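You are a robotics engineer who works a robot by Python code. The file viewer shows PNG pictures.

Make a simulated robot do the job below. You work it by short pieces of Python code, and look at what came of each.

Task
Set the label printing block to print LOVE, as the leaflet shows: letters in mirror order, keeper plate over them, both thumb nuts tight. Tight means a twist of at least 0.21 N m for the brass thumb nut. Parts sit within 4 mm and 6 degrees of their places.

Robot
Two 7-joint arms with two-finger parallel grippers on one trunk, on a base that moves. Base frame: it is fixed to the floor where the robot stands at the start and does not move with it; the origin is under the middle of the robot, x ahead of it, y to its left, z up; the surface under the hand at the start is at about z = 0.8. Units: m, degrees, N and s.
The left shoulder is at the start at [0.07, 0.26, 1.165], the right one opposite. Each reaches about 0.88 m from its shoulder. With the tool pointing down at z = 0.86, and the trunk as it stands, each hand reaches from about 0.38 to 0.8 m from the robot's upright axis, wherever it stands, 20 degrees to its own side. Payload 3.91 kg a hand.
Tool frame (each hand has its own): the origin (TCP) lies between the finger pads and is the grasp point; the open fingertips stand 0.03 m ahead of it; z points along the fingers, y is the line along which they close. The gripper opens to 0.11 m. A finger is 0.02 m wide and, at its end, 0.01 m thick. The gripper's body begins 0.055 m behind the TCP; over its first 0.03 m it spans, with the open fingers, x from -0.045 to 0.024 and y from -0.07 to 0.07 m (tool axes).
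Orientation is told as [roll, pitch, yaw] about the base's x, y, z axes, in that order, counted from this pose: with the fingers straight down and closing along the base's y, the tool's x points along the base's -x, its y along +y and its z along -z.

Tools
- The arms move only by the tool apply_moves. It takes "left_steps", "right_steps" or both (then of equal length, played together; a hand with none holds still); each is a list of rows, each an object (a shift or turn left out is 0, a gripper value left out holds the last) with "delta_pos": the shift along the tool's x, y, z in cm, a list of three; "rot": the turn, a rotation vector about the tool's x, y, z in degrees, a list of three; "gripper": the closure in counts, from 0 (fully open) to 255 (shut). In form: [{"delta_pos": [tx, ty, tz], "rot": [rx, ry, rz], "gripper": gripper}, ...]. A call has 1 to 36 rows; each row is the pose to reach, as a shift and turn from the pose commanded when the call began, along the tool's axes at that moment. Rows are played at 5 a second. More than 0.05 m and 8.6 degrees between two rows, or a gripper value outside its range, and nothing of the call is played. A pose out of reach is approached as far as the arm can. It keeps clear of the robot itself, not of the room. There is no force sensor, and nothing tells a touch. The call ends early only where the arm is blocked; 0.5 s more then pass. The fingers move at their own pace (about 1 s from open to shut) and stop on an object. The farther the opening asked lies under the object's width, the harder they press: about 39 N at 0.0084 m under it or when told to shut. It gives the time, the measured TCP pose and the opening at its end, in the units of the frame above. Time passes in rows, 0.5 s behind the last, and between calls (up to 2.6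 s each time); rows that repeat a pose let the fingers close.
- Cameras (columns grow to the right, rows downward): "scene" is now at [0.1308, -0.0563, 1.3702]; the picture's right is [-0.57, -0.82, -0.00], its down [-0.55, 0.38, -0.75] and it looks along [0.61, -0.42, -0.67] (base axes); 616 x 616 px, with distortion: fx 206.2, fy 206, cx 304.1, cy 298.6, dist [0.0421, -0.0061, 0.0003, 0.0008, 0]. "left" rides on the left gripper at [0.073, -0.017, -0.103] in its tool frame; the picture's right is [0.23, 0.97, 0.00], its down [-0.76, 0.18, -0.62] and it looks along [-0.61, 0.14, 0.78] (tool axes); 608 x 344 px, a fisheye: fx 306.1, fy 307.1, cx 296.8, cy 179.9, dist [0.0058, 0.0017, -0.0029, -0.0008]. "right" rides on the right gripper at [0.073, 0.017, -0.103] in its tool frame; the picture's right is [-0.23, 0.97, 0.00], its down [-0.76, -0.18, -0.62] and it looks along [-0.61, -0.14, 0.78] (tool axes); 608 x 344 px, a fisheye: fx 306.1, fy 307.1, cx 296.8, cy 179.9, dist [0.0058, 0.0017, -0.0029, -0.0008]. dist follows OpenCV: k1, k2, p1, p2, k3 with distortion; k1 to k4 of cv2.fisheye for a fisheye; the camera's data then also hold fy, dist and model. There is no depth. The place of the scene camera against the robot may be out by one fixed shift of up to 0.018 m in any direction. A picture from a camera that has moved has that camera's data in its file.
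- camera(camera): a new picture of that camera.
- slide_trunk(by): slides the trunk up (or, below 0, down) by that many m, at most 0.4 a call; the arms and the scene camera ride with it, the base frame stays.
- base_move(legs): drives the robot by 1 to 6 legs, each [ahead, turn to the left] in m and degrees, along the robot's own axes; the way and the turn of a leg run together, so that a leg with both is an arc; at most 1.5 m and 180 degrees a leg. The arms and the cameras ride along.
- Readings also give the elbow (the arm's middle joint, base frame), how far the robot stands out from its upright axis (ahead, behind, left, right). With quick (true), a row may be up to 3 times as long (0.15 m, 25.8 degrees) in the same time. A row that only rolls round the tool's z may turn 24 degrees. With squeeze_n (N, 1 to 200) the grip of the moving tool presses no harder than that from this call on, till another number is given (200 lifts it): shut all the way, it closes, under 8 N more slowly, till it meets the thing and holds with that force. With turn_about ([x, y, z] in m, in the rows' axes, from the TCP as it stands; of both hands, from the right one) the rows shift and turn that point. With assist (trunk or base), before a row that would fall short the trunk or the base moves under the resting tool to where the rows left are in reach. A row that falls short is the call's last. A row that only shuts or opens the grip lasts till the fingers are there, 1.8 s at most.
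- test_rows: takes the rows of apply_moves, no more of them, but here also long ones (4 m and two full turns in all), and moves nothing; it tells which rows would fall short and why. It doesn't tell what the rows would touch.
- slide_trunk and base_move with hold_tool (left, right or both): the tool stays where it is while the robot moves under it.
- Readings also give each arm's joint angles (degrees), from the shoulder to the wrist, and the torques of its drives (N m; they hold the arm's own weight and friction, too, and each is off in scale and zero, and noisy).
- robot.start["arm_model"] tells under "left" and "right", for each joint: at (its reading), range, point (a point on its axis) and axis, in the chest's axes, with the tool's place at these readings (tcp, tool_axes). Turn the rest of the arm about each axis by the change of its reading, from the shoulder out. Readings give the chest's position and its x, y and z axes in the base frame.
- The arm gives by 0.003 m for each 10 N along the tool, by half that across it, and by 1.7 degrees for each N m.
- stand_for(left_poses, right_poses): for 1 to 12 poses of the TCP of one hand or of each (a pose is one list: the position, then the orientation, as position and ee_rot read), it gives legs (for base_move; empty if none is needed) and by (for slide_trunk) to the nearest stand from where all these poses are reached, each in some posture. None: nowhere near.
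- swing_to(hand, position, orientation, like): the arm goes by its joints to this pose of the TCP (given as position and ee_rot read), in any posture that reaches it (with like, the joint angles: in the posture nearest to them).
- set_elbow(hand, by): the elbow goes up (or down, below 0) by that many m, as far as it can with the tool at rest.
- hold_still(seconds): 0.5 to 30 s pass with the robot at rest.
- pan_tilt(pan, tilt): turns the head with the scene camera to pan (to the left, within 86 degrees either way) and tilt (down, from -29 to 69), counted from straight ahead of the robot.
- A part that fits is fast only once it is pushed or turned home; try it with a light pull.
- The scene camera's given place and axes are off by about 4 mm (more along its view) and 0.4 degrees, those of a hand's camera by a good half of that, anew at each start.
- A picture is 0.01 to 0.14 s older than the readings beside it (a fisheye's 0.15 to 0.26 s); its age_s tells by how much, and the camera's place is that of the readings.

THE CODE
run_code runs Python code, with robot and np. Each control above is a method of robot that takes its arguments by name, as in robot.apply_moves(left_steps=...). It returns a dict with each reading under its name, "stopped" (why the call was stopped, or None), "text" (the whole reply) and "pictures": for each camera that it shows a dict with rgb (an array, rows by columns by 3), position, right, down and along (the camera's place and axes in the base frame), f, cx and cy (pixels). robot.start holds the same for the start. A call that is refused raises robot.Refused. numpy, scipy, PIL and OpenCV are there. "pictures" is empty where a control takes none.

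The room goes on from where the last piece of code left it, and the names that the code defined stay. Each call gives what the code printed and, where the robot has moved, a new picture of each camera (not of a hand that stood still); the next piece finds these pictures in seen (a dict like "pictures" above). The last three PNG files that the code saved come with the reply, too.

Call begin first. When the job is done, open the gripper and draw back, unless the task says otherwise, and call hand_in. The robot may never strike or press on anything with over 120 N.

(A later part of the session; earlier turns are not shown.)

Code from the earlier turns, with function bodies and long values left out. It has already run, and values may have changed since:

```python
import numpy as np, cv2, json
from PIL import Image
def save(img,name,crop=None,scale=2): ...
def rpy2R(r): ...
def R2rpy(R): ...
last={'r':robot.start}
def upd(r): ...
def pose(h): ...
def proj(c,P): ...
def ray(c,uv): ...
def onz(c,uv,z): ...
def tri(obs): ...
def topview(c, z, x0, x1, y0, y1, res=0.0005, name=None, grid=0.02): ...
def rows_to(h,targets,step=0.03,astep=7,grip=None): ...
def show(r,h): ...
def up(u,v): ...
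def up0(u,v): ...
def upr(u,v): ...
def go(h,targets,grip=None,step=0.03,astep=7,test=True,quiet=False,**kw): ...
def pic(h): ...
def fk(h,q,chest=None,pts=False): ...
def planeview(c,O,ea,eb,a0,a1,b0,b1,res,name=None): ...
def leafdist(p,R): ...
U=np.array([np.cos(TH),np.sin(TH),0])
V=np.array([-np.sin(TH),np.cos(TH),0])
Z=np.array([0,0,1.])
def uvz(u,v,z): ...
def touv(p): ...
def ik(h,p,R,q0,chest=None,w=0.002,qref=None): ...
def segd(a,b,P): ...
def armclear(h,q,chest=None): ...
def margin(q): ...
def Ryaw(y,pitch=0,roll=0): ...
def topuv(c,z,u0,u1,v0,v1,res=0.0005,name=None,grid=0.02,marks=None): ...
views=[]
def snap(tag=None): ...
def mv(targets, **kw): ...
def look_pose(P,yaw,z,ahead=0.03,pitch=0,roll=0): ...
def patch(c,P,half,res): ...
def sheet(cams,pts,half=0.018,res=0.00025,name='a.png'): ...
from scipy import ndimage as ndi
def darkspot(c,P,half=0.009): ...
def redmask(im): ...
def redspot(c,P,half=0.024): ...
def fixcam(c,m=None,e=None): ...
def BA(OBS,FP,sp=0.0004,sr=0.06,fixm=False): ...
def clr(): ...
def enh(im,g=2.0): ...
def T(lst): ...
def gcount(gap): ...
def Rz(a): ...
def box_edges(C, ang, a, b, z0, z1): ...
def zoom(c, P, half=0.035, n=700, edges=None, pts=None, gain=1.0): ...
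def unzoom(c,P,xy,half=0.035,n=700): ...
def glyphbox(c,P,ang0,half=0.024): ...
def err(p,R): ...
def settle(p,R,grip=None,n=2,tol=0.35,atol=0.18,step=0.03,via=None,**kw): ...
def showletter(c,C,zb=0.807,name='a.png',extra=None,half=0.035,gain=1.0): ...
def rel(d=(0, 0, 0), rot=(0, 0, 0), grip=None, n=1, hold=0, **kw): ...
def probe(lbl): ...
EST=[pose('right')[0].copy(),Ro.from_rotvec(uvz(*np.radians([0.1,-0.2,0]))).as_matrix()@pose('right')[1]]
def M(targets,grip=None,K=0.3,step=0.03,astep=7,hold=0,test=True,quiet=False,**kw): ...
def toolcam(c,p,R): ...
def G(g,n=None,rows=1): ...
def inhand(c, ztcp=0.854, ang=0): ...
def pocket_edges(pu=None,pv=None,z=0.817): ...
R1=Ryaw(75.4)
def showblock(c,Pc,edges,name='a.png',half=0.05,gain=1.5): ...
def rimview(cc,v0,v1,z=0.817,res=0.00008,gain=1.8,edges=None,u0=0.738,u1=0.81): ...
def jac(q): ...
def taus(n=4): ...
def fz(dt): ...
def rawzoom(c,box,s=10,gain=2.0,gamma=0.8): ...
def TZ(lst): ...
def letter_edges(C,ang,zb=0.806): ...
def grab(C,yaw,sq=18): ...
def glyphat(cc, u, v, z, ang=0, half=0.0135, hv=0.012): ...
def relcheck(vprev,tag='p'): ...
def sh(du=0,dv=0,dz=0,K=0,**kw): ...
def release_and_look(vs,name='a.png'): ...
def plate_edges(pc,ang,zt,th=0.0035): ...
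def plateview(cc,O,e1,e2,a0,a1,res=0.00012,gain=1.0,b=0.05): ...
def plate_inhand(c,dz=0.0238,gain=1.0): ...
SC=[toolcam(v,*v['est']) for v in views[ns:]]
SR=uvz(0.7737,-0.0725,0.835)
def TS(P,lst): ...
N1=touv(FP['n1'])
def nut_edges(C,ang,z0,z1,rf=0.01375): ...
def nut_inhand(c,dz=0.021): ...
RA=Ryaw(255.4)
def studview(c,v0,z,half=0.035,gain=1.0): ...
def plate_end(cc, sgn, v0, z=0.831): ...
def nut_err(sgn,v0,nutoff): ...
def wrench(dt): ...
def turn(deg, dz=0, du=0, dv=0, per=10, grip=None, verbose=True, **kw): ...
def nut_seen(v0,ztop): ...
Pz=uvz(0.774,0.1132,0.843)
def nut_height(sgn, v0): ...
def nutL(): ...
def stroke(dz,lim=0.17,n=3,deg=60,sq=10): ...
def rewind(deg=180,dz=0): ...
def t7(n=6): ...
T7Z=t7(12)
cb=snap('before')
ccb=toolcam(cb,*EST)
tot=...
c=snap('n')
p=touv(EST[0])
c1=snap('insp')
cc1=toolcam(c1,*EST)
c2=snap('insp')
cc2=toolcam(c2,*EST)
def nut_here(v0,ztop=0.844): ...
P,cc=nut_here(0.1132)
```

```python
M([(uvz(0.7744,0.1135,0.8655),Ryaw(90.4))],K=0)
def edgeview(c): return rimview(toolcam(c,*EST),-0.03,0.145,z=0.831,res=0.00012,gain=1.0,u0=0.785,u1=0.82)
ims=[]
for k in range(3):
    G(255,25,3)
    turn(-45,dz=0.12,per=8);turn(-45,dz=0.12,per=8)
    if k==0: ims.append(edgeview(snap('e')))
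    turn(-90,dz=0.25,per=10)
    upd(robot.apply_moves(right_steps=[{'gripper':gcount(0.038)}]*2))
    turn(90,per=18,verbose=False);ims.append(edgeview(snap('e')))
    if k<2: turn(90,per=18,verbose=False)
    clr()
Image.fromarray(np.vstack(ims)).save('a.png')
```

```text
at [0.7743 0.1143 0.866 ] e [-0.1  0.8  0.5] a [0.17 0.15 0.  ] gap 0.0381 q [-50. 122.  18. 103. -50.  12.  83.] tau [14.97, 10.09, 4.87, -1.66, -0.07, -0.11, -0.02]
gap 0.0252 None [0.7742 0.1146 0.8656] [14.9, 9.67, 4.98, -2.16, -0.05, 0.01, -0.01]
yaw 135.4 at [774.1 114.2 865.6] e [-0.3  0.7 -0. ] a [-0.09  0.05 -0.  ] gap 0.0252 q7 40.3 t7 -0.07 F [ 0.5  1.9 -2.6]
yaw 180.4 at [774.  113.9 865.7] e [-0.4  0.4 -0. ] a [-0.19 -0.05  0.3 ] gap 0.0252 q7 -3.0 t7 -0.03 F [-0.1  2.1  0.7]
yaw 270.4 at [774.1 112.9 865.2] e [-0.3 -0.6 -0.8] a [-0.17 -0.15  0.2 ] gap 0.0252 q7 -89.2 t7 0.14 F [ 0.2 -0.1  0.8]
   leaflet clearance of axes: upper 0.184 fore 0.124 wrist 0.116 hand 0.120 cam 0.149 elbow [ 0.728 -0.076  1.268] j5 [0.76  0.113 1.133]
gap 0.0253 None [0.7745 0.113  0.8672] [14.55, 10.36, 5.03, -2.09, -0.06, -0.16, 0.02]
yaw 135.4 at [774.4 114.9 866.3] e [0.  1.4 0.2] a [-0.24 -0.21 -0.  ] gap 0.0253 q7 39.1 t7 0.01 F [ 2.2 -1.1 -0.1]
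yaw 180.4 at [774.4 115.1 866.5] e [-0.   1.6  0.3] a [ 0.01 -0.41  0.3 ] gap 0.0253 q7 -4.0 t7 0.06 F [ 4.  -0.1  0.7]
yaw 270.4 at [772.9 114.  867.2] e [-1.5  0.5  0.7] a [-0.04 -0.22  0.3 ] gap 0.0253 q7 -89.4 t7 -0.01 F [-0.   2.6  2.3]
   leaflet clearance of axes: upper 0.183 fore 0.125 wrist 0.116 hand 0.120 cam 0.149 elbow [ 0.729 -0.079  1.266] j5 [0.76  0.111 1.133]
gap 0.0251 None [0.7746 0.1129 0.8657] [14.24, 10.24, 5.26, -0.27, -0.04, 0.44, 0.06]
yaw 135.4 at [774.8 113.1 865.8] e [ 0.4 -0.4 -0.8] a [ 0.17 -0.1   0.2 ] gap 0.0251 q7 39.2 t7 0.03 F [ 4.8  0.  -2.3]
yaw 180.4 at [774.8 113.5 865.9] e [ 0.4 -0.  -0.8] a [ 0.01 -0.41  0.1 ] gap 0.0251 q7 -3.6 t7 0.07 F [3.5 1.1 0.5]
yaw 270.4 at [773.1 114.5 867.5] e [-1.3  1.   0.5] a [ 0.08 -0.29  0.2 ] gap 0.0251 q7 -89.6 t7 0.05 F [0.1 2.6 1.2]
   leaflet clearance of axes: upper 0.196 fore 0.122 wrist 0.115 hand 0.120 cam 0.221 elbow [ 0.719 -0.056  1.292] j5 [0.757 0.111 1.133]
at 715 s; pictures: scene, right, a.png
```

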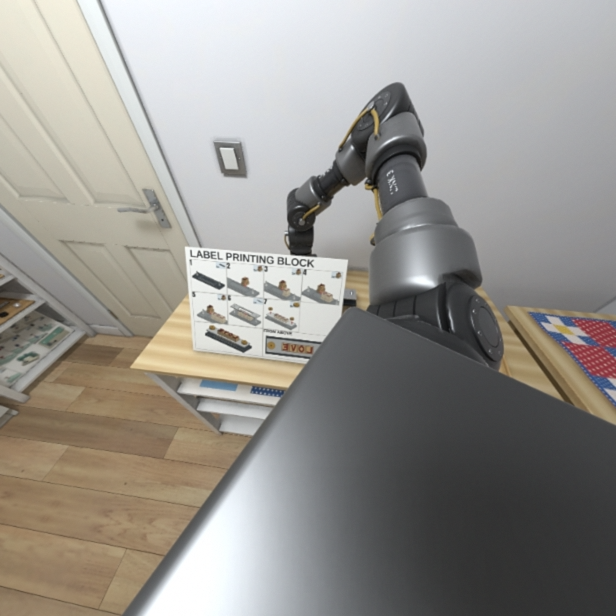

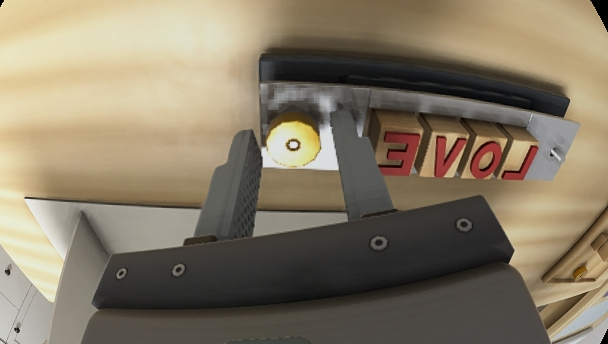

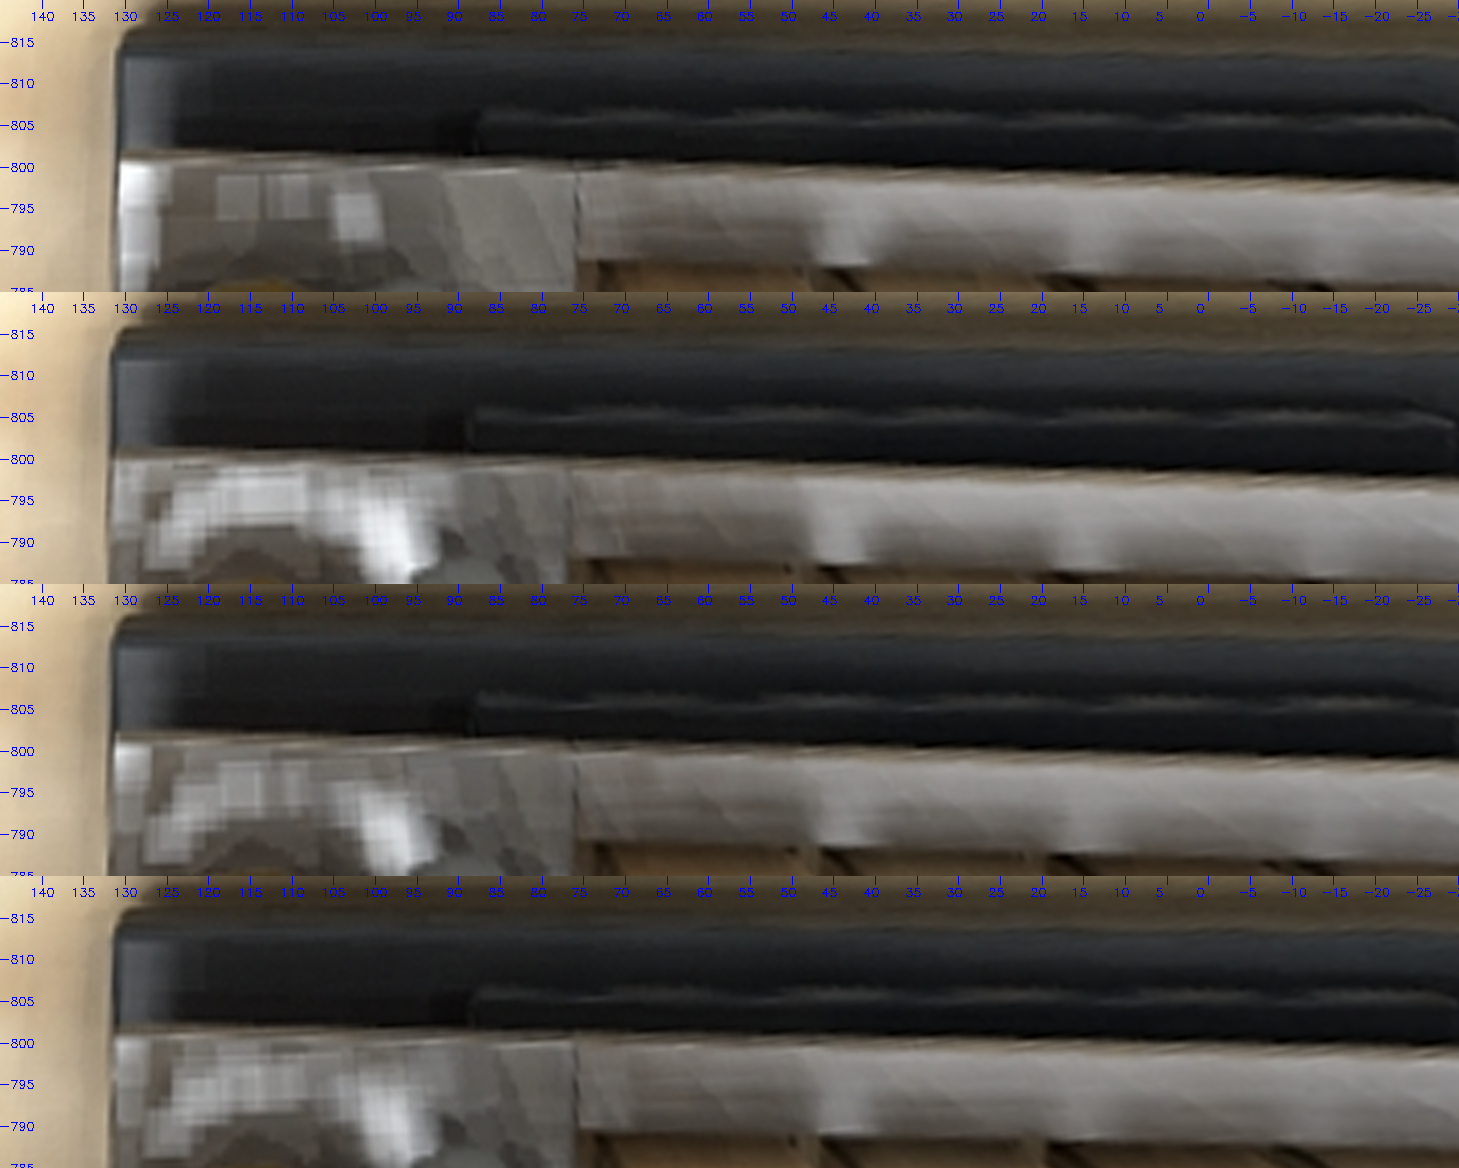

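```python
def slopes(c):
    cc=toolcam(c,*EST);out=[]
    for va,vb in[(0.125,0.118),(0.07,0.05),(0.02,0.0),(-0.02,-0.04),(-0.06,-0.08)]:
        us=np.arange(0.792,0.806,0.0001);vs=np.arange(vb,va,0.0005);A,B=np.meshgrid(us,vs,indexing='ij')
        uv=proj(cc,A.reshape(-1,1)*U+B.reshape(-1,1)*V+0.831*Z).astype(np.float32)
        g=cv2.remap(cc['rgb'],uv[:,0].reshape(A.shape),uv[:,1].reshape(A.shape),cv2.INTER_LINEAR)[...,0].astype(float).mean(1)
        d=np.gradient(ndi.gaussian_filter1d(g,3));out.append(us[np.argmin(d)]*1e3)
    return np.array(out).round(1)
print(slopes(views[-1]))
ims=[ims[-1]]
for k in range(2):
    turn(90,per=18,verbose=False)
    G(255,25,3)
    turn(-90,dz=0.25,per=10);turn(-90,dz=0.25,per=10)
    upd(robot.apply_moves(right_steps=[{'gripper':gcount(0.038)}]*2))
    turn(90,per=18,verbose=False);c=snap('e');ims.append(edgeview(c));print(slopes(c))
Image.fromarray(np.vstack(ims)).save('a.png')
```

```text
[801.3 801.  800.2 799.4 797.2]
gap 0.0253 None [0.7738 0.1147 0.8667] [14.8, 10.34, 5.36, -1.73, -0.04, -0.18, 0.05]
yaw 180.4 at [773.8 115.  866.9] e [-0.6  1.5 -0.3] a [ 0.05 -0.19  0.5 ] gap 0.0253 q7 -4.1 t7 0.0 F [0.6 2.  0.7]
yaw 270.4 at [773.5 115.1 867.1] e [-0.9  1.6 -0.4] a [ 0.01 -0.41  0.3 ] gap 0.0253 q7 -89.7 t7 0.01 F [2.2 3.  1. ]
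[801.6 800.8 800.2 799.5 797.5]
gap 0.0253 None [0.7739 0.1137 0.8679] [14.18, 10.53, 5.51, -1.79, -0.02, -0.22, 0.12]
yaw 180.4 at [775.2 114.4 867.1] e [ 0.8  0.9 -0.6] a [ 0.13 -0.48  0.5 ] gap 0.0253 q7 -4.2 t7 0.0 F [6.1 2.2 0.2]
yaw 270.4 at [773.6 114.8 868.1] e [-0.8  1.3  0.1] a [-0.04 -0.22  0.3 ] gap 0.0253 q7 -89.2 t7 0.07 F [0.3 2.9 3.6]
[802.2 801.5 800.9 800.4 798.6]
at 735 s; pictures: scene, a.png
```

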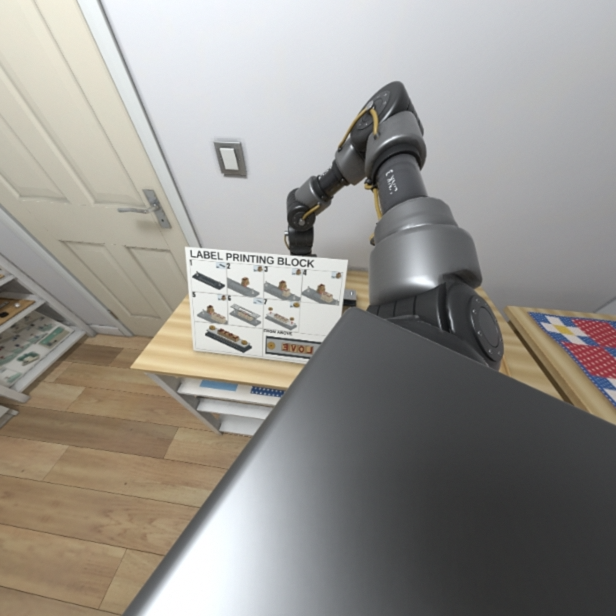

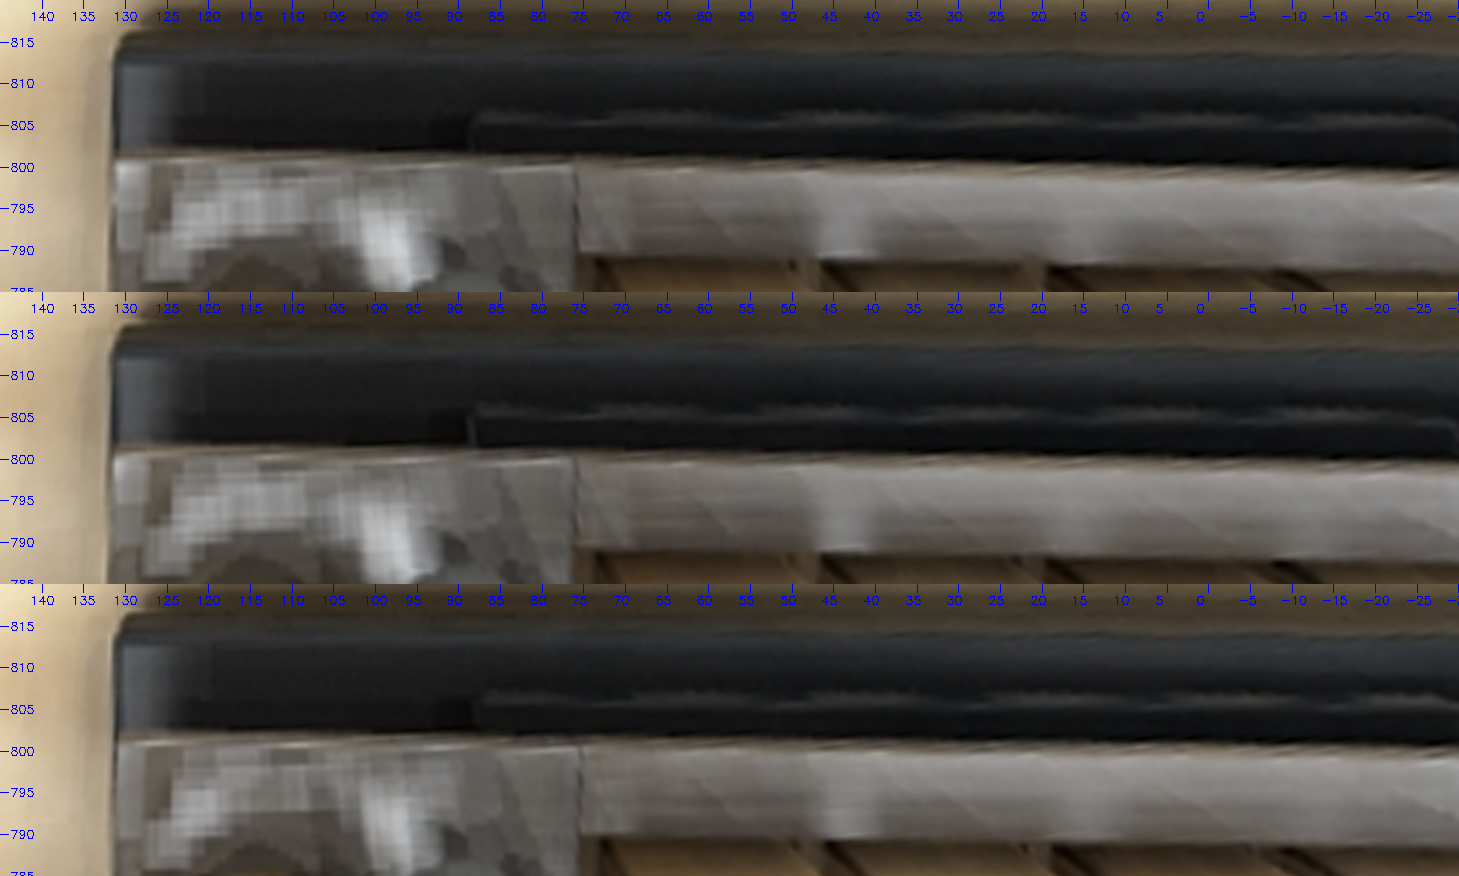

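```python
p=touv(EST[0])
M([(uvz(p[0],p[1],0.91),EST[1])],step=0.012)
M([(uvz(0.80,0.02,0.915),Ryaw(165.4))],grip=0)
c1=snap('insp');cc1=toolcam(c1,*EST)
M([(uvz(0.775,-0.09,0.905),R1)])
c3=snap('insp');cc3=toolcam(c3,*EST)
Image.fromarray(rimview(cc1,-0.11,0.15,z=0.831,res=0.00016,gain=1.0,u0=0.725,u1=0.83)).save('a.png')
Image.fromarray(np.hstack([zoom(k,SR,0.035,560) for k in(SC[5],cc2,cc3)])).save('b.png')
```

```text
at [0.7737 0.1131 0.9083] e [-0.7 -0.4 -1.7] a [-0.03  0.1   0.2 ] gap 0.0381 q [-41. 127.   8. 105. -46.  17.  -4.] tau [14.34, 12.61, 5.02, -2.33, -0.12, -0.12, 0.06]
at [0.7993 0.0212 0.9155] e [-0.7  1.2  0.5] a [ 0.  -0.1  0. ] gap 0.1101 q [-22. 116.  -6. 107. -55.  14.  -3.] tau [9.8, 18.51, 5.69, -1.9, -0.03, -0.12, 0.1]
at [ 0.7761 -0.0902  0.9055] e [ 1.1 -0.2  0.5] a [-0.3 -0.3 -0.1] gap 0.1101 q [ 16. 114. -46. 115. -55.   9.  78.] tau [4.17, 19.03, 5.62, -1.44, -0.13, -0.06, -0.02]
at 742 s; pictures: scene, right, a.png, b.png
```

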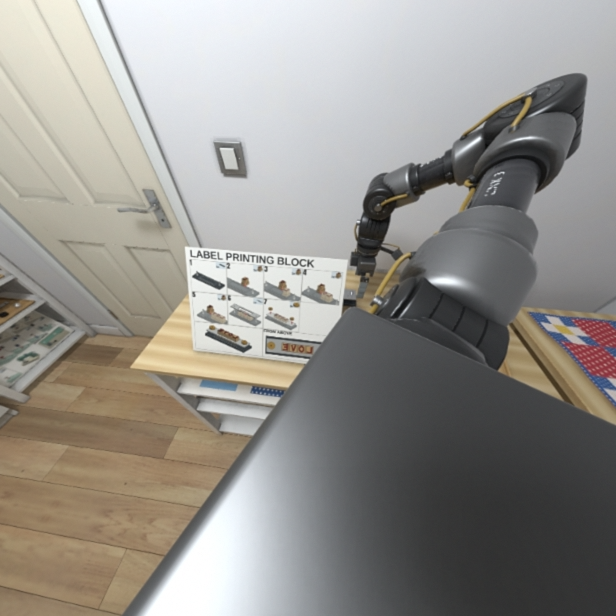

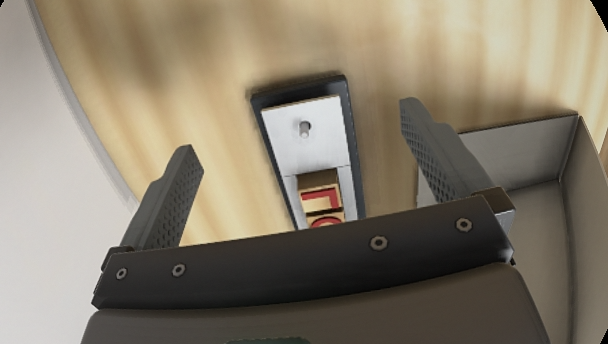

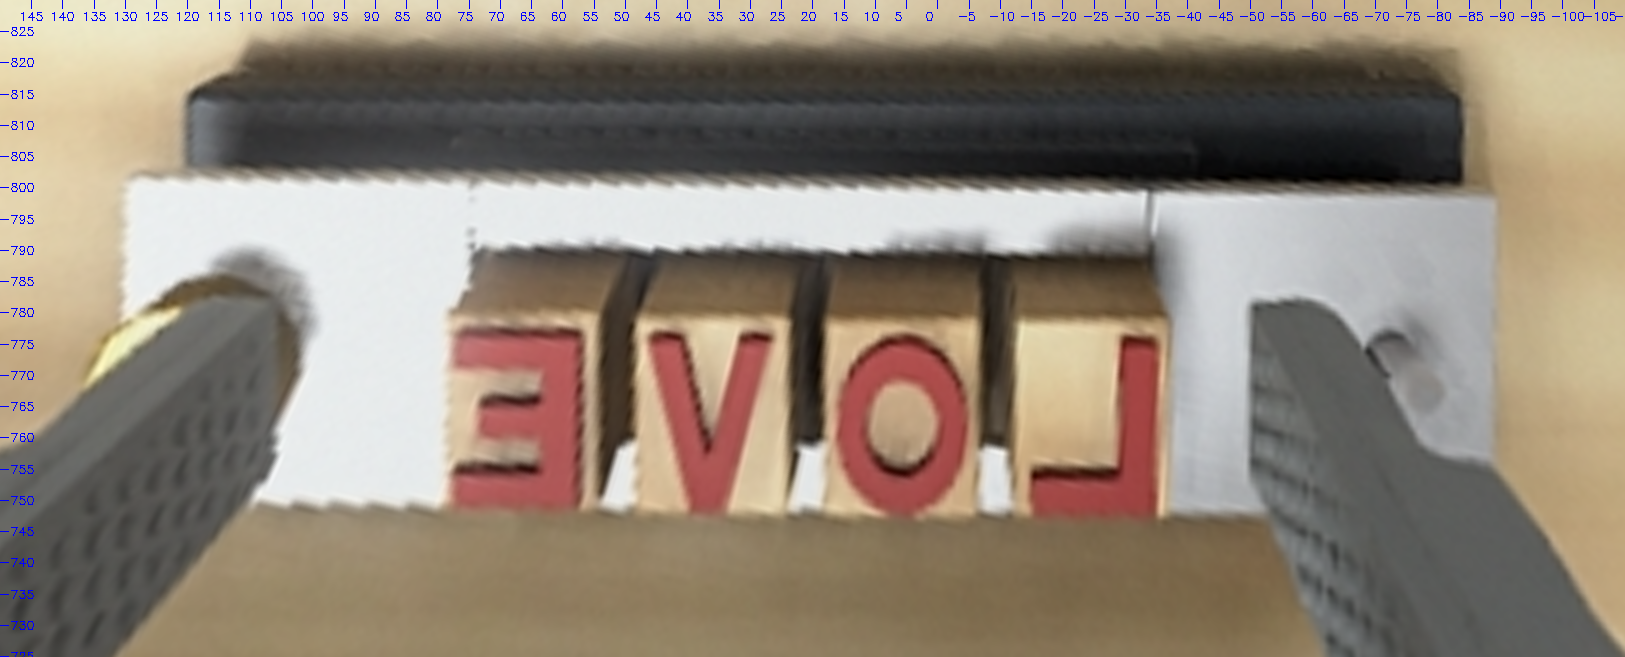

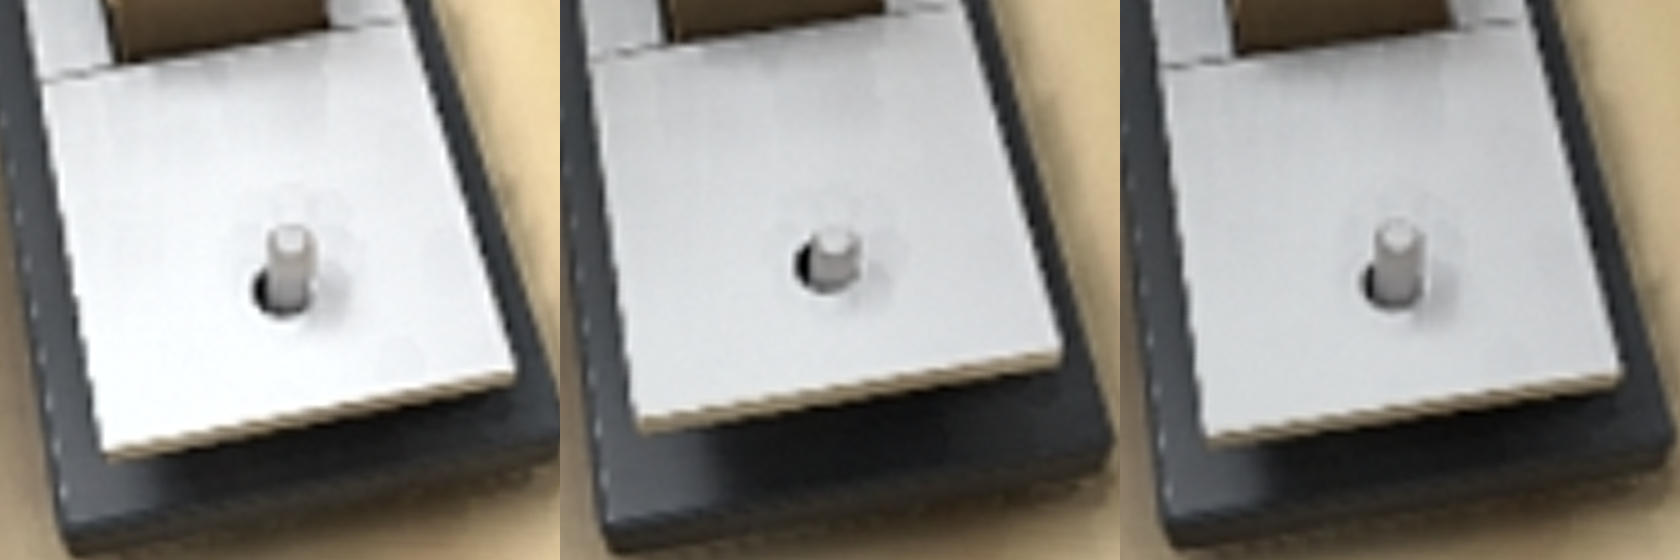

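```python
M([(uvz(0.775,-0.1,0.93),R1),(uvz(0.775,-0.2,0.94),R1)])
RN=Ryaw(151.9);NC=N1[:2].copy()
M([(uvz(0.66,-0.32,0.94),Ryaw(120)),(uvz(*NC,0.93),RN)],grip=gcount(0.038))
M([(uvz(*NC,0.89),RN)],step=0.015)
M([(uvz(*NC,0.87),RN)],step=0.01)
M([(uvz(*NC,0.856),RN)],step=0.007)
c=snap('nut');cc=toolcam(c,*EST);P,sz=darkspot(cc,uvz(*NC,0.818));print(touv(P).round(4),sz,touv(EST[0]).round(4))
Pz1=uvz(*NC,0.814)
Image.fromarray(np.hstack([zoom(cc,Pz1,0.04,800),topuv(cc,0.818,NC[0]-0.04,NC[0]+0.04,NC[1]-0.04,NC[1]+0.04,0.0001,None,0.01)[:800,:800]])).save('a.png')
```

```text
at [ 0.7762 -0.201   0.9402] e [ 1.2 -1.   0.2] a [-0.2 -0.2  0.1] gap 0.1101 q [ 27. 126. -68. 112. -46.  17.  63.] tau [-0.25, 18.62, 4.69, -2.74, -0.08, -0.02, 0.01]
at [ 0.5482 -0.3493  0.9307] e [0.1 0.  0.7] a [-0.36 -0.22 -0.  ] gap 0.0381 q [  28.  147. -122.  135.   -8.    3.  -41.] tau [-8.55, 12.22, 0.73, -1.37, -0.15, 0.08, 0.06]
at [ 0.5483 -0.3487  0.8899] e [ 0.1  0.6 -0.1] a [-0.24 -0.15 -0.1 ] gap 0.0381 q [  27.  138. -128.  134.    1.   -3.  -41.] tau [-8.36, 14.41, -0.37, -0.59, -0.14, 0.0, 0.06]
at [ 0.5489 -0.3492  0.8707] e [0.8 0.1 0.7] a [-0.34 -0.12 -0.1 ] gap 0.0381 q [  30.  135. -131.  132.    1.   -5.  -41.] tau [-8.67, 13.8, -0.35, -0.07, -0.09, -0.09, 0.04]
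at [ 0.5475 -0.3501  0.8559] e [-0.6 -0.8 -0.1] a [ 0.22  0.05 -0.2 ] gap 0.0381 q [  32.  133. -133.  131.    2.   -6.  -41.] tau [-8.21, 13.43, -0.55, 0.42, -0.07, -0.11, 0.08]
[ 0.5477 -0.3481  0.818 ] 0.00775221945712966 [ 0.548  -0.3495  0.856 ]
at 750 s; pictures: scene, right, a.png
```

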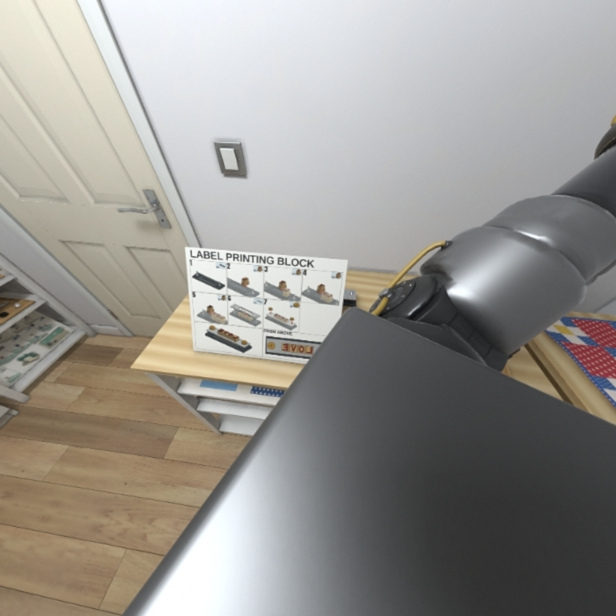

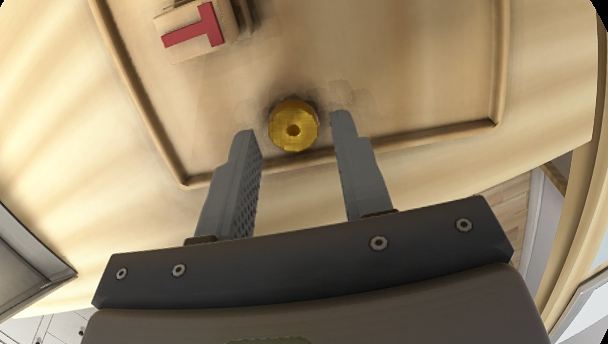

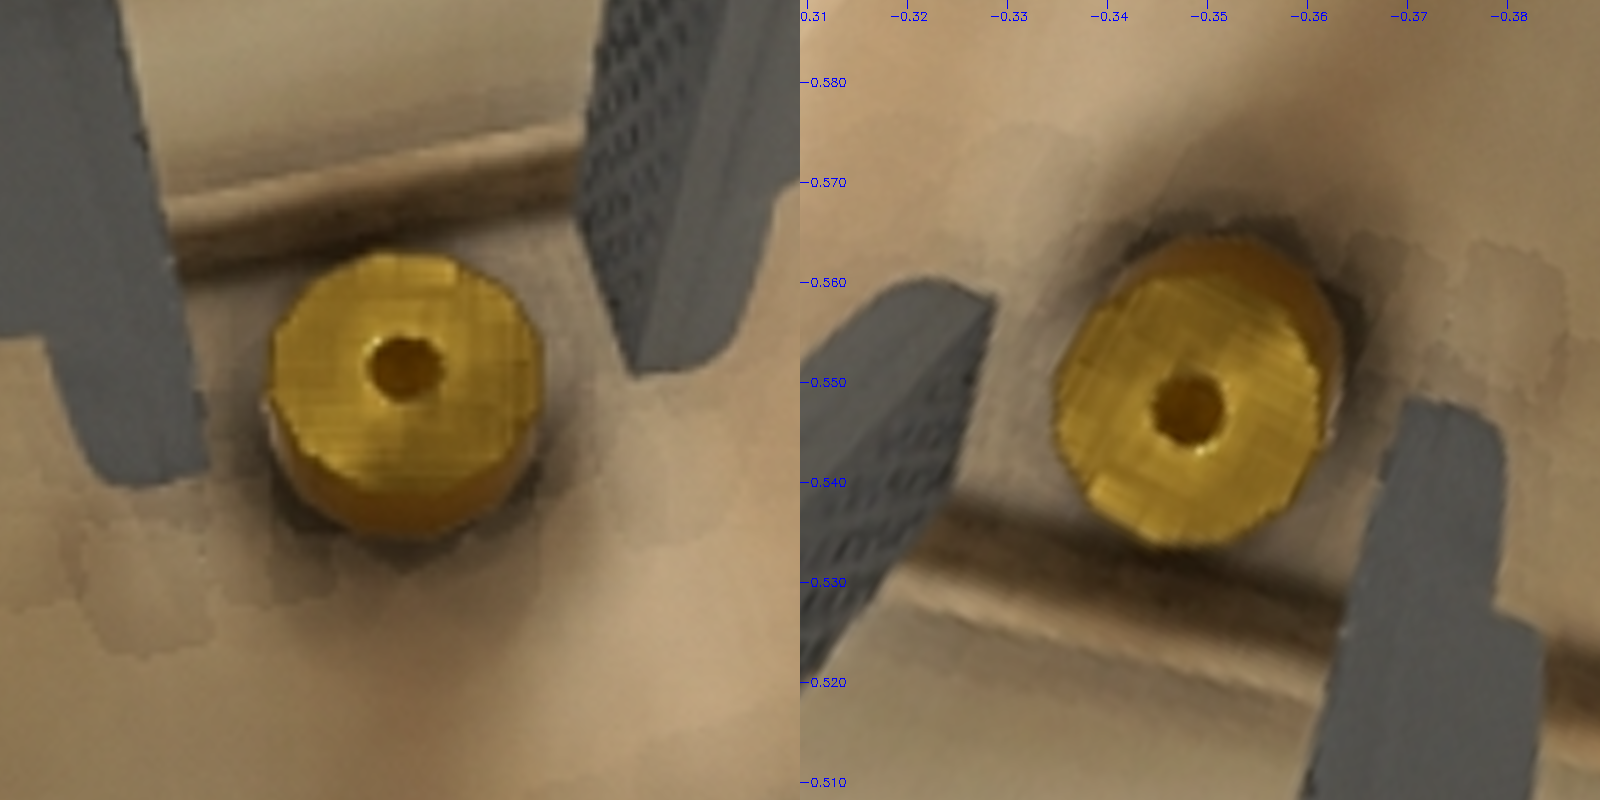

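```python
NC=np.array([0.5483,-0.3484])
M([(uvz(*NC,0.851),RN)],step=0.004,K=0)
t0=taus(2)
M([(uvz(*NC,0.8435),RN)],step=0.003,K=0);print('Fz',fz(taus(2)-t0).round(1))
M([(uvz(*NC,0.839),RN)],step=0.003,K=0);print('Fz',fz(taus(2)-t0).round(1))
G(255,20,4)
M([(uvz(*NC,0.86),RN)],step=0.006,K=0)
M([(uvz(*NC,0.91),RN)],step=0.015)
c=snap('nut');cc,P,sz=nut_inhand(c);print('hole in hand',(P*1e3).round(2),sz)
Image.fromarray(zoom(cc,uvz(0,0,0.874),0.03,700,edges=nut_edges((0,0),0,0.869,0.881,0.0135))).save('b.png')
if 0.024<last['r']['right_finger_gap']<0.029:
    M([(uvz(0.60,-0.32,0.94),RN),(uvz(0.774,-0.2,0.94),Ryaw(165.4))]);M([(uvz(0.774,-0.18,0.94),RA)])
    M([(uvz(0.774,-0.0725,0.93),RA)]);clr()
    M([(uvz(0.774,-0.0725,0.915),RA)],step=0.008)
    c=snap('n');print(touv(EST[0]).round(4))
    Image.fromarray(np.hstack([studview(c,-0.0725,0.8445),studview(c,-0.0725,0.831)])).save('a.png')
```

```text
at [ 0.5479 -0.3488  0.8509] e [-0.4 -0.4 -0.1] a [ 0.22  0.05 -0.2 ] gap 0.0381 q [  33.  132. -133.  131.    2.   -7.  -41.] tau [-8.05, 13.71, -0.8, -0.15, 0.0, -0.14, 0.0]
at [ 0.5475 -0.3505  0.8426] e [-0.8 -2.1 -0.9] a [ 0.22  0.05 -0.2 ] gap 0.0381 q [  34.  131. -134.  130.    2.   -8.  -41.] tau [-7.95, 13.63, -0.73, -0.12, -0.02, -0.12, 0.04]
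Fz 0.4
at [ 0.5487 -0.3499  0.8391] e [ 0.4 -1.5  0.1] a [ 0.22  0.05 -0.2 ] gap 0.0381 q [  35.  130. -135.  130.    2.   -8.  -41.] tau [-8.2, 13.51, -0.79, 0.12, 0.02, -0.12, 0.0]
Fz 0.6
gap 0.0263 None [ 0.5478 -0.3499  0.8396] [-8.63, 13.75, -0.5, 0.15, 0.04, -0.07, 0.01]
at [ 0.547  -0.3498  0.862 ] e [-1.3 -1.4  2. ] a [0.12 0.07 0.2 ] gap 0.0263 q [  31.  133. -132.  132.    2.   -6.  -42.] tau [-8.08, 13.54, -0.92, 0.07, -0.02, -0.01, 0.01]
at [ 0.5478 -0.3488  0.9107] e [-0.5 -0.4  0.7] a [0.14 0.17 0.2 ] gap 0.0255 q [  23.  140. -127.  134.    3.    1.  -42.] tau [-7.17, 14.12, -1.0, -1.09, -0.11, -0.06, 0.06]
hole in hand [  0.43   0.19 879.  ] 0.007682928171857534
at [ 0.7722 -0.1993  0.9391] e [-1.8  0.7 -0.9] a [ 0.  -0.1  0. ] gap 0.0255 q [ -5. 135. -72. 114.  -8.  20. -18.] tau [3.59, 18.94, 0.3, -3.05, 0.03, -0.09, 0.05]
at [ 0.7738 -0.1785  0.9401] e [-0.2  1.5  0.1] a [ 0.  -0.2  0.1] gap 0.0255 q [ -16.  138.  -71.  116.    3.   20. -102.] tau [4.79, 18.46, -0.74, -3.63, 0.01, 0.03, 0.09]
at [ 0.7752 -0.071   0.9296] e [ 1.2  1.5 -0.4] a [-0.1 -0.1  0. ] gap 0.0255 q [-18. 136. -46. 117. -14.  16. -91.] tau [8.78, 16.33, 1.07, -2.81, 0.04, -0.04, 0.0]
   leaflet clearance of axes: upper 0.273 fore 0.168 wrist 0.140 hand 0.129 cam 0.142 elbow [ 0.657 -0.125  1.401] j5 [ 0.752 -0.07   1.194]
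at [ 0.7754 -0.0726  0.9152] e [ 1.4 -0.1  0.2] a [-0.  -0.1  0. ] gap 0.0255 q [-20. 134. -46. 117. -14.  15. -91.] tau [7.96, 17.14, 1.28, -2.58, -0.02, -0.11, 0.04]
[ 0.7744 -0.0725  0.9151]
at 768 s; pictures: scene, right, b.png, a.png
```

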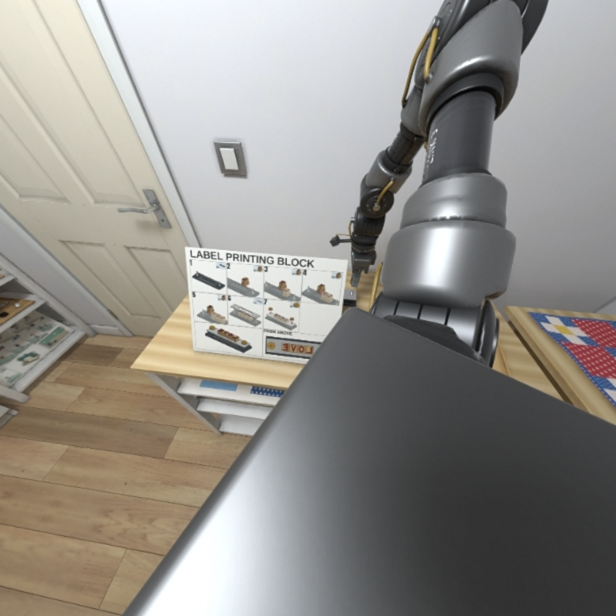

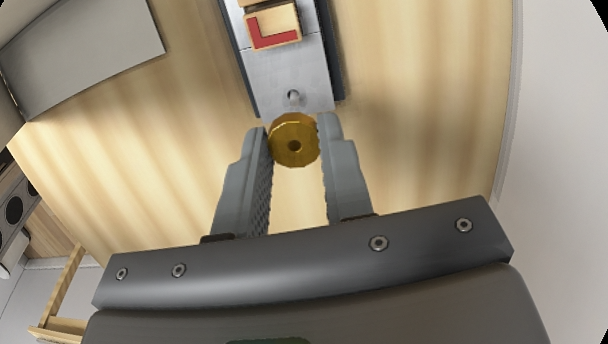

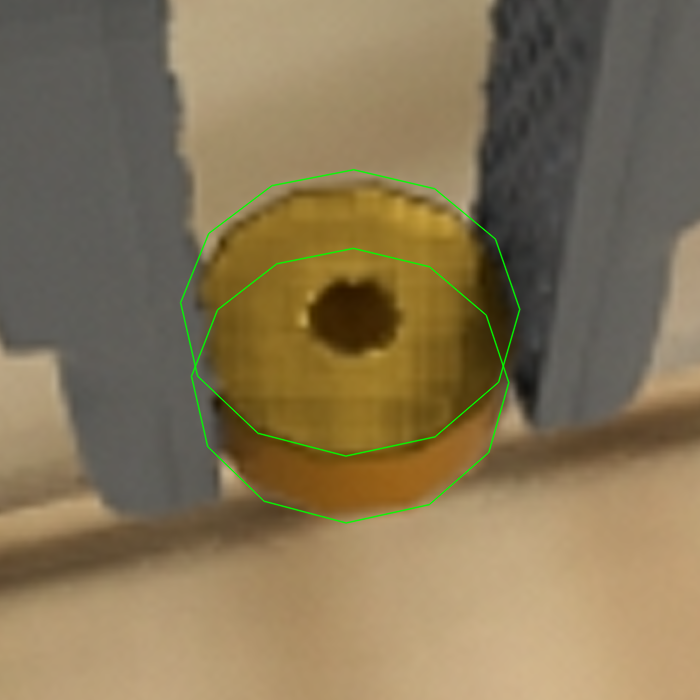

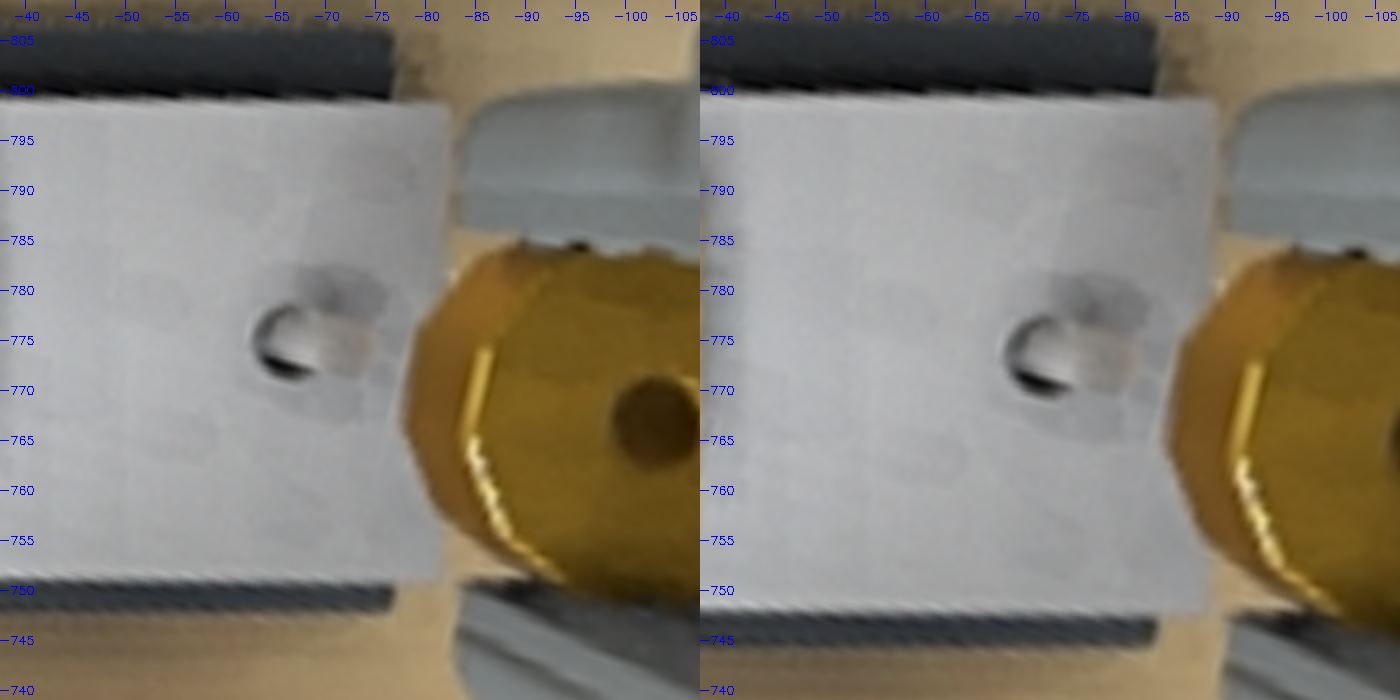

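```python
cc=toolcam(c,*EST);gL=glyphat(cc,0.773,-0.022,0.851)*1e3;print(gL.round(1))
OFFL=np.array([774.3,-72.3])-gL[:2];no=np.array([-0.1,1.1])
def nut_errR():
    c=snap('n');g=glyphat(toolcam(c,*EST),0.773,-0.022,0.851)*1e3;stud=g[:2]+OFFL
    nut=touv(EST[0])[:2]*1e3+no
    print('   z',touv(EST[0])[2].round(4),'stud-nut',(stud-nut).round(2),'L',g.round(1),'hole in hand',(nut_inhand(c)[1][:2]*1e3).round(2))
    return stud-nut
M([(uvz(0.7744,-0.0734,0.897),RA)],step=0.006,K=0);e=nut_errR()
sh(e[0]*0.7,e[1]*0.7,-13,step=0.005);e=nut_errR()
sh(e[0]*0.8,e[1]*0.8,-2);e=nut_errR()
t0=taus(3)
if np.abs(e).max()>0.35: sh(e[0]*0.8,e[1]*0.8,-1.0);e=nut_errR()
for i in range(10):
    sh(0,0,-1.5);dt=taus(2)-t0;F=wrench(dt);print('   F',F.round(1));e=nut_errR()
    if F[2]>3 or touv(EST[0])[2]<0.8675: break
```

```text
[773.8 -22.1  24.   17.8]
at [ 0.7741 -0.0748  0.8966] e [-0.3 -1.4 -0.4] a [-0.  -0.2  0. ] gap 0.0255 q [-21. 132. -45. 116. -14.  12. -92.] tau [8.21, 16.95, 0.85, -2.78, 0.02, -0.05, 0.0]
   z 0.897 stud-nut [0.4  1.45] L [774.2 -20.7  24.2  17.9] hole in hand [0.46 0.18]
at [ 0.7726 -0.0727  0.8838] e [-2.1 -0.3 -0.2] a [-0.  -0.2  0. ] gap 0.0255 q [-23. 130. -43. 116. -15.  11. -92.] tau [8.61, 16.87, 1.42, -2.23, -0.03, -0.14, 0.07]
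   z 0.884 stud-nut [ 0.27 -0.07] L [774.4 -21.2  24.3  17.9] hole in hand [0.43 0.17]
at [ 0.7741 -0.0732  0.8823] e [-0.8 -0.8  0.3] a [-0.  -0.2  0. ] gap 0.0255 q [-23. 130. -43. 116. -15.  11. -92.] tau [8.43, 16.97, 1.24, -2.33, -0.09, -0.14, 0.03]
   z 0.882 stud-nut [0.15 0.09] L [774.4 -21.1  24.1  17.9] hole in hand [0.42 0.17]
at [ 0.7729 -0.0743  0.8797] e [-2.  -1.8 -0.8] a [-0.  -0.2  0. ] gap 0.0255 q [-24. 129. -43. 116. -15.  11. -92.] tau [8.83, 16.89, 1.11, -1.99, -0.01, -0.11, 0.09]
   F [-0.1 -0.  -0.4]
   z 0.8805 stud-nut [0.75 0.09] L [775.1 -21.1  24.3  17.9] hole in hand [0.41 0.17]
at [ 0.7727 -0.0723  0.8791] e [-2.2  0.2  0.1] a [-0.  -0.1  0. ] gap 0.0255 q [-24. 129. -43. 116. -15.  10. -92.] tau [8.04, 16.63, 1.57, -2.32, -0.03, -0.14, -0.01]
   F [ 0.1 -0.1 -1. ]
   z 0.879 stud-nut [ 0.4  -0.86] L [774.7 -22.   24.4  18. ] hole in hand [0.4  0.17]
at [ 0.7728 -0.0734  0.8777] e [-2.1 -0.9  0.2] a [ 0.1 -0.1  0.1] gap 0.0255 q [-24. 129. -43. 116. -15.  10. -92.] tau [8.6, 16.82, 0.57, -2.3, -0.3, -0.13, 0.02]
   F [-0.1  1.5  0.1]
   z 0.8775 stud-nut [ 0.2  -0.36] L [774.5 -21.5  24.2  18. ] hole in hand [0.41 0.15]
at [ 0.7737 -0.0722  0.8767] e [-1.2  0.2  0.7] a [-0.  -0.1  0. ] gap 0.0255 q [-24. 129. -43. 116. -15.  10. -92.] tau [8.26, 16.94, 0.78, -2.2, -0.27, -0.1, 0.02]
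   F [ 0.1  0.4 -0.6]
   z 0.876 stud-nut [-0.05 -0.36] L [774.3 -21.5  24.3  18. ] hole in hand [0.41 0.16]
at [ 0.7732 -0.0722  0.8764] e [-1.7  0.2  1.9] a [-0.  -0.2  0. ] gap 0.0255 q [-24. 129. -43. 116. -15.  10. -92.] tau [8.68, 16.5, 0.93, -1.76, -0.14, -0.02, 0.07]
   F [-0.   0.1  0.6]
   z 0.8745 stud-nut [ 0.45 -0.25] L [774.8 -21.4  24.1  17.8] hole in hand [0.39 0.17]
at [ 0.7739 -0.0721  0.8737] e [-1.   0.4  0.7] a [-0.  -0.2  0. ] gap 0.0255 q [-24. 128. -42. 116. -15.  10. -92.] tau [8.79, 16.53, 0.82, -1.41, -0.09, 0.04, 0.1]
   F [1.4 0.5 0.3]
   z 0.873 stud-nut [ 0.8  -0.51] L [775.1 -21.7  24.2  17.9] hole in hand [0.38 0.16]
at [ 0.7732 -0.0731  0.873 ] e [-1.7 -0.6  1.5] a [ 0.1 -0.2  0.1] gap 0.0255 q [-24. 128. -42. 115. -15.  10. -92.] tau [7.39, 16.68, 0.83, -2.08, -0.62, -0.1, 0.08]
   F [0.1 2.2 0.8]
   z 0.8715 stud-nut [ 0.65 -0.21] L [775.  -21.4  24.1  17.9] hole in hand [0.43 0.19]
at [ 0.7728 -0.0733  0.8712] e [-2.1 -0.8  1.2] a [ 0.1 -0.1 -0. ] gap 0.0255 q [-24. 128. -42. 115. -15.  10. -92.] tau [7.29, 16.72, 0.04, -2.31, -0.77, -0.17, 0.0]
   F [0.1 3.  0.1]
   z 0.87 stud-nut [ 0.3  -0.21] L [774.6 -21.4  24.2  17.9] hole in hand [0.45 0.15]
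at [ 0.7737 -0.0724  0.8707] e [-1.2  0.   2.2] a [ 0.1 -0.1 -0. ] gap 0.0255 q [-25. 128. -42. 115. -15.  10. -92.] tau [7.67, 16.41, 0.08, -1.77, -0.8, -0.23, 0.07]
   F [-0.5  2.4  2.9]
   z 0.8685 stud-nut [ 0.4  -0.36] L [774.7 -21.5  24.   17.8] hole in hand [0.47 0.02]
at [ 0.7736 -0.0723  0.8707] e [-1.3  0.1  3.7] a [ 0.1 -0.2 -0. ] gap 0.0255 q [-25. 128. -42. 115. -15.  10. -92.] tau [6.02, 13.8, 0.13, -0.37, -0.66, 0.2, 0.08]
   F [1.7 2.2 7. ]
   z 0.867 stud-nut [ 0.65 -0.11] L [775.  -21.3  23.7  17.5] hole in hand [0.43 0.05]
at 794 s; pictures: scene, right
```

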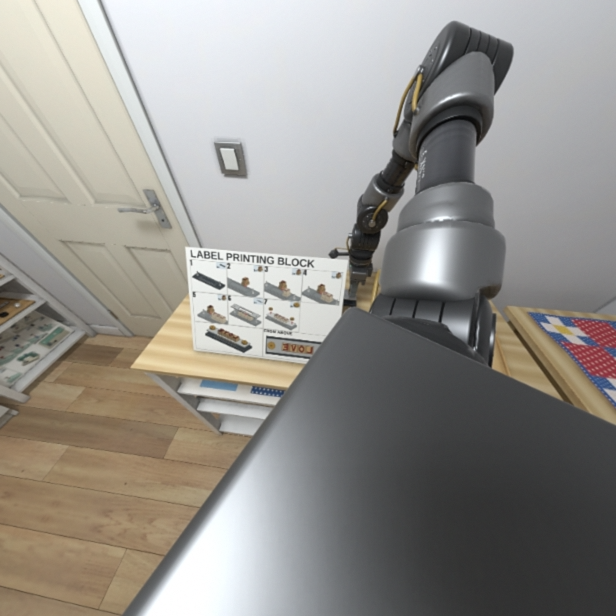

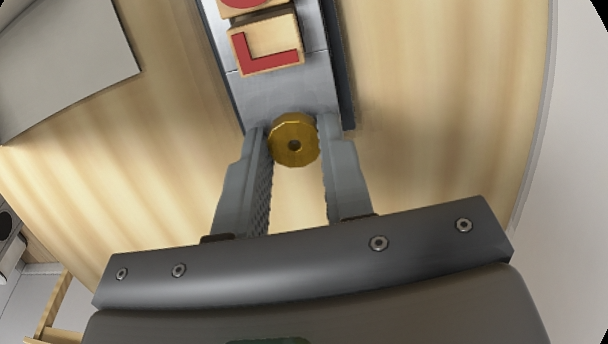

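```python
sh(-0.3,0.5,0.5)
for i in range(6):
    r=turn(30,per=8)
    if r['right_joint torques'][6]>0.25: break
c=snap('n');print(nut_inhand(c)[1])
tb=taus(3)
sh(0,0,2.0);print('   pull F',wrench(taus(3)-tb).round(1))
sh(0,0,-2.0,quiet=True)
Image.fromarray(zoom(toolcam(c,*EST),uvz(0.774,-0.0725,0.843),0.035,800,gain=1.2)).save('a.png')
```

```text
at [ 0.7736 -0.0723  0.8707] e [-1.  -0.4  3.2] a [-0.  -0.3  0. ] gap 0.0255 q [-25. 128. -42. 115. -15.   9. -92.] tau [6.58, 15.37, 1.01, -0.55, -0.2, 0.24, 0.06]
yaw 225.4 at [773.6 -72.4 870.5] e [-1.  -0.5  3. ] a [0.  0.  0.3] gap 0.0254 q7 -63.4 t7 0.06 F [-0.   0.3  3.4]
yaw 195.4 at [773.6 -72.3 870.4] e [-1.  -0.4  2.9] a [ 0.05 -0.09  0.4 ] gap 0.0255 q7 -34.2 t7 0.03 F [-0.2  0.4  2.1]
yaw 165.4 at [773.6 -72.2 870.4] e [-1.  -0.3  2.9] a [0.  0.  0.2] gap 0.0254 q7 -4.9 t7 0.03 F [ 0.2  0.2 -0.6]
yaw 135.4 at [773.6 -72.1 870.3] e [-1.  -0.2  2.8] a [ 0.04 -0.14  0.2 ] gap 0.0254 q7 24.4 t7 0.07 F [ 0.8 -0.5  1. ]
yaw 105.4 at [773.6 -72.1 870.2] e [-1.  -0.2  2.7] a [-0.04 -0.14  0.4 ] gap 0.0254 q7 53.3 t7 0.09 F [ 1.3  0.6 -2.7]
yaw 75.4 at [773.6 -71.7 870.1] e [-1.   0.2  2.6] a [ 0.  -0.2  0.2] gap 0.0254 q7 82.5 t7 0.04 F [ 1.1  2.1 -1.7]
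[0.00024114 0.00051332 0.879     ]
at [ 0.7737 -0.0717  0.8701] e [-0.9  0.2  0.6] a [ 0.  0. -0.] gap 0.0254 q [ -8. 117. -39. 114. -38.   8.  83.] tau [5.6, 19.79, 2.17, -1.44, -0.88, -0.24, 0.05]
   pull F [-0.1  0.4 -4.1]
at 807 s; pictures: scene, right, a.png
```

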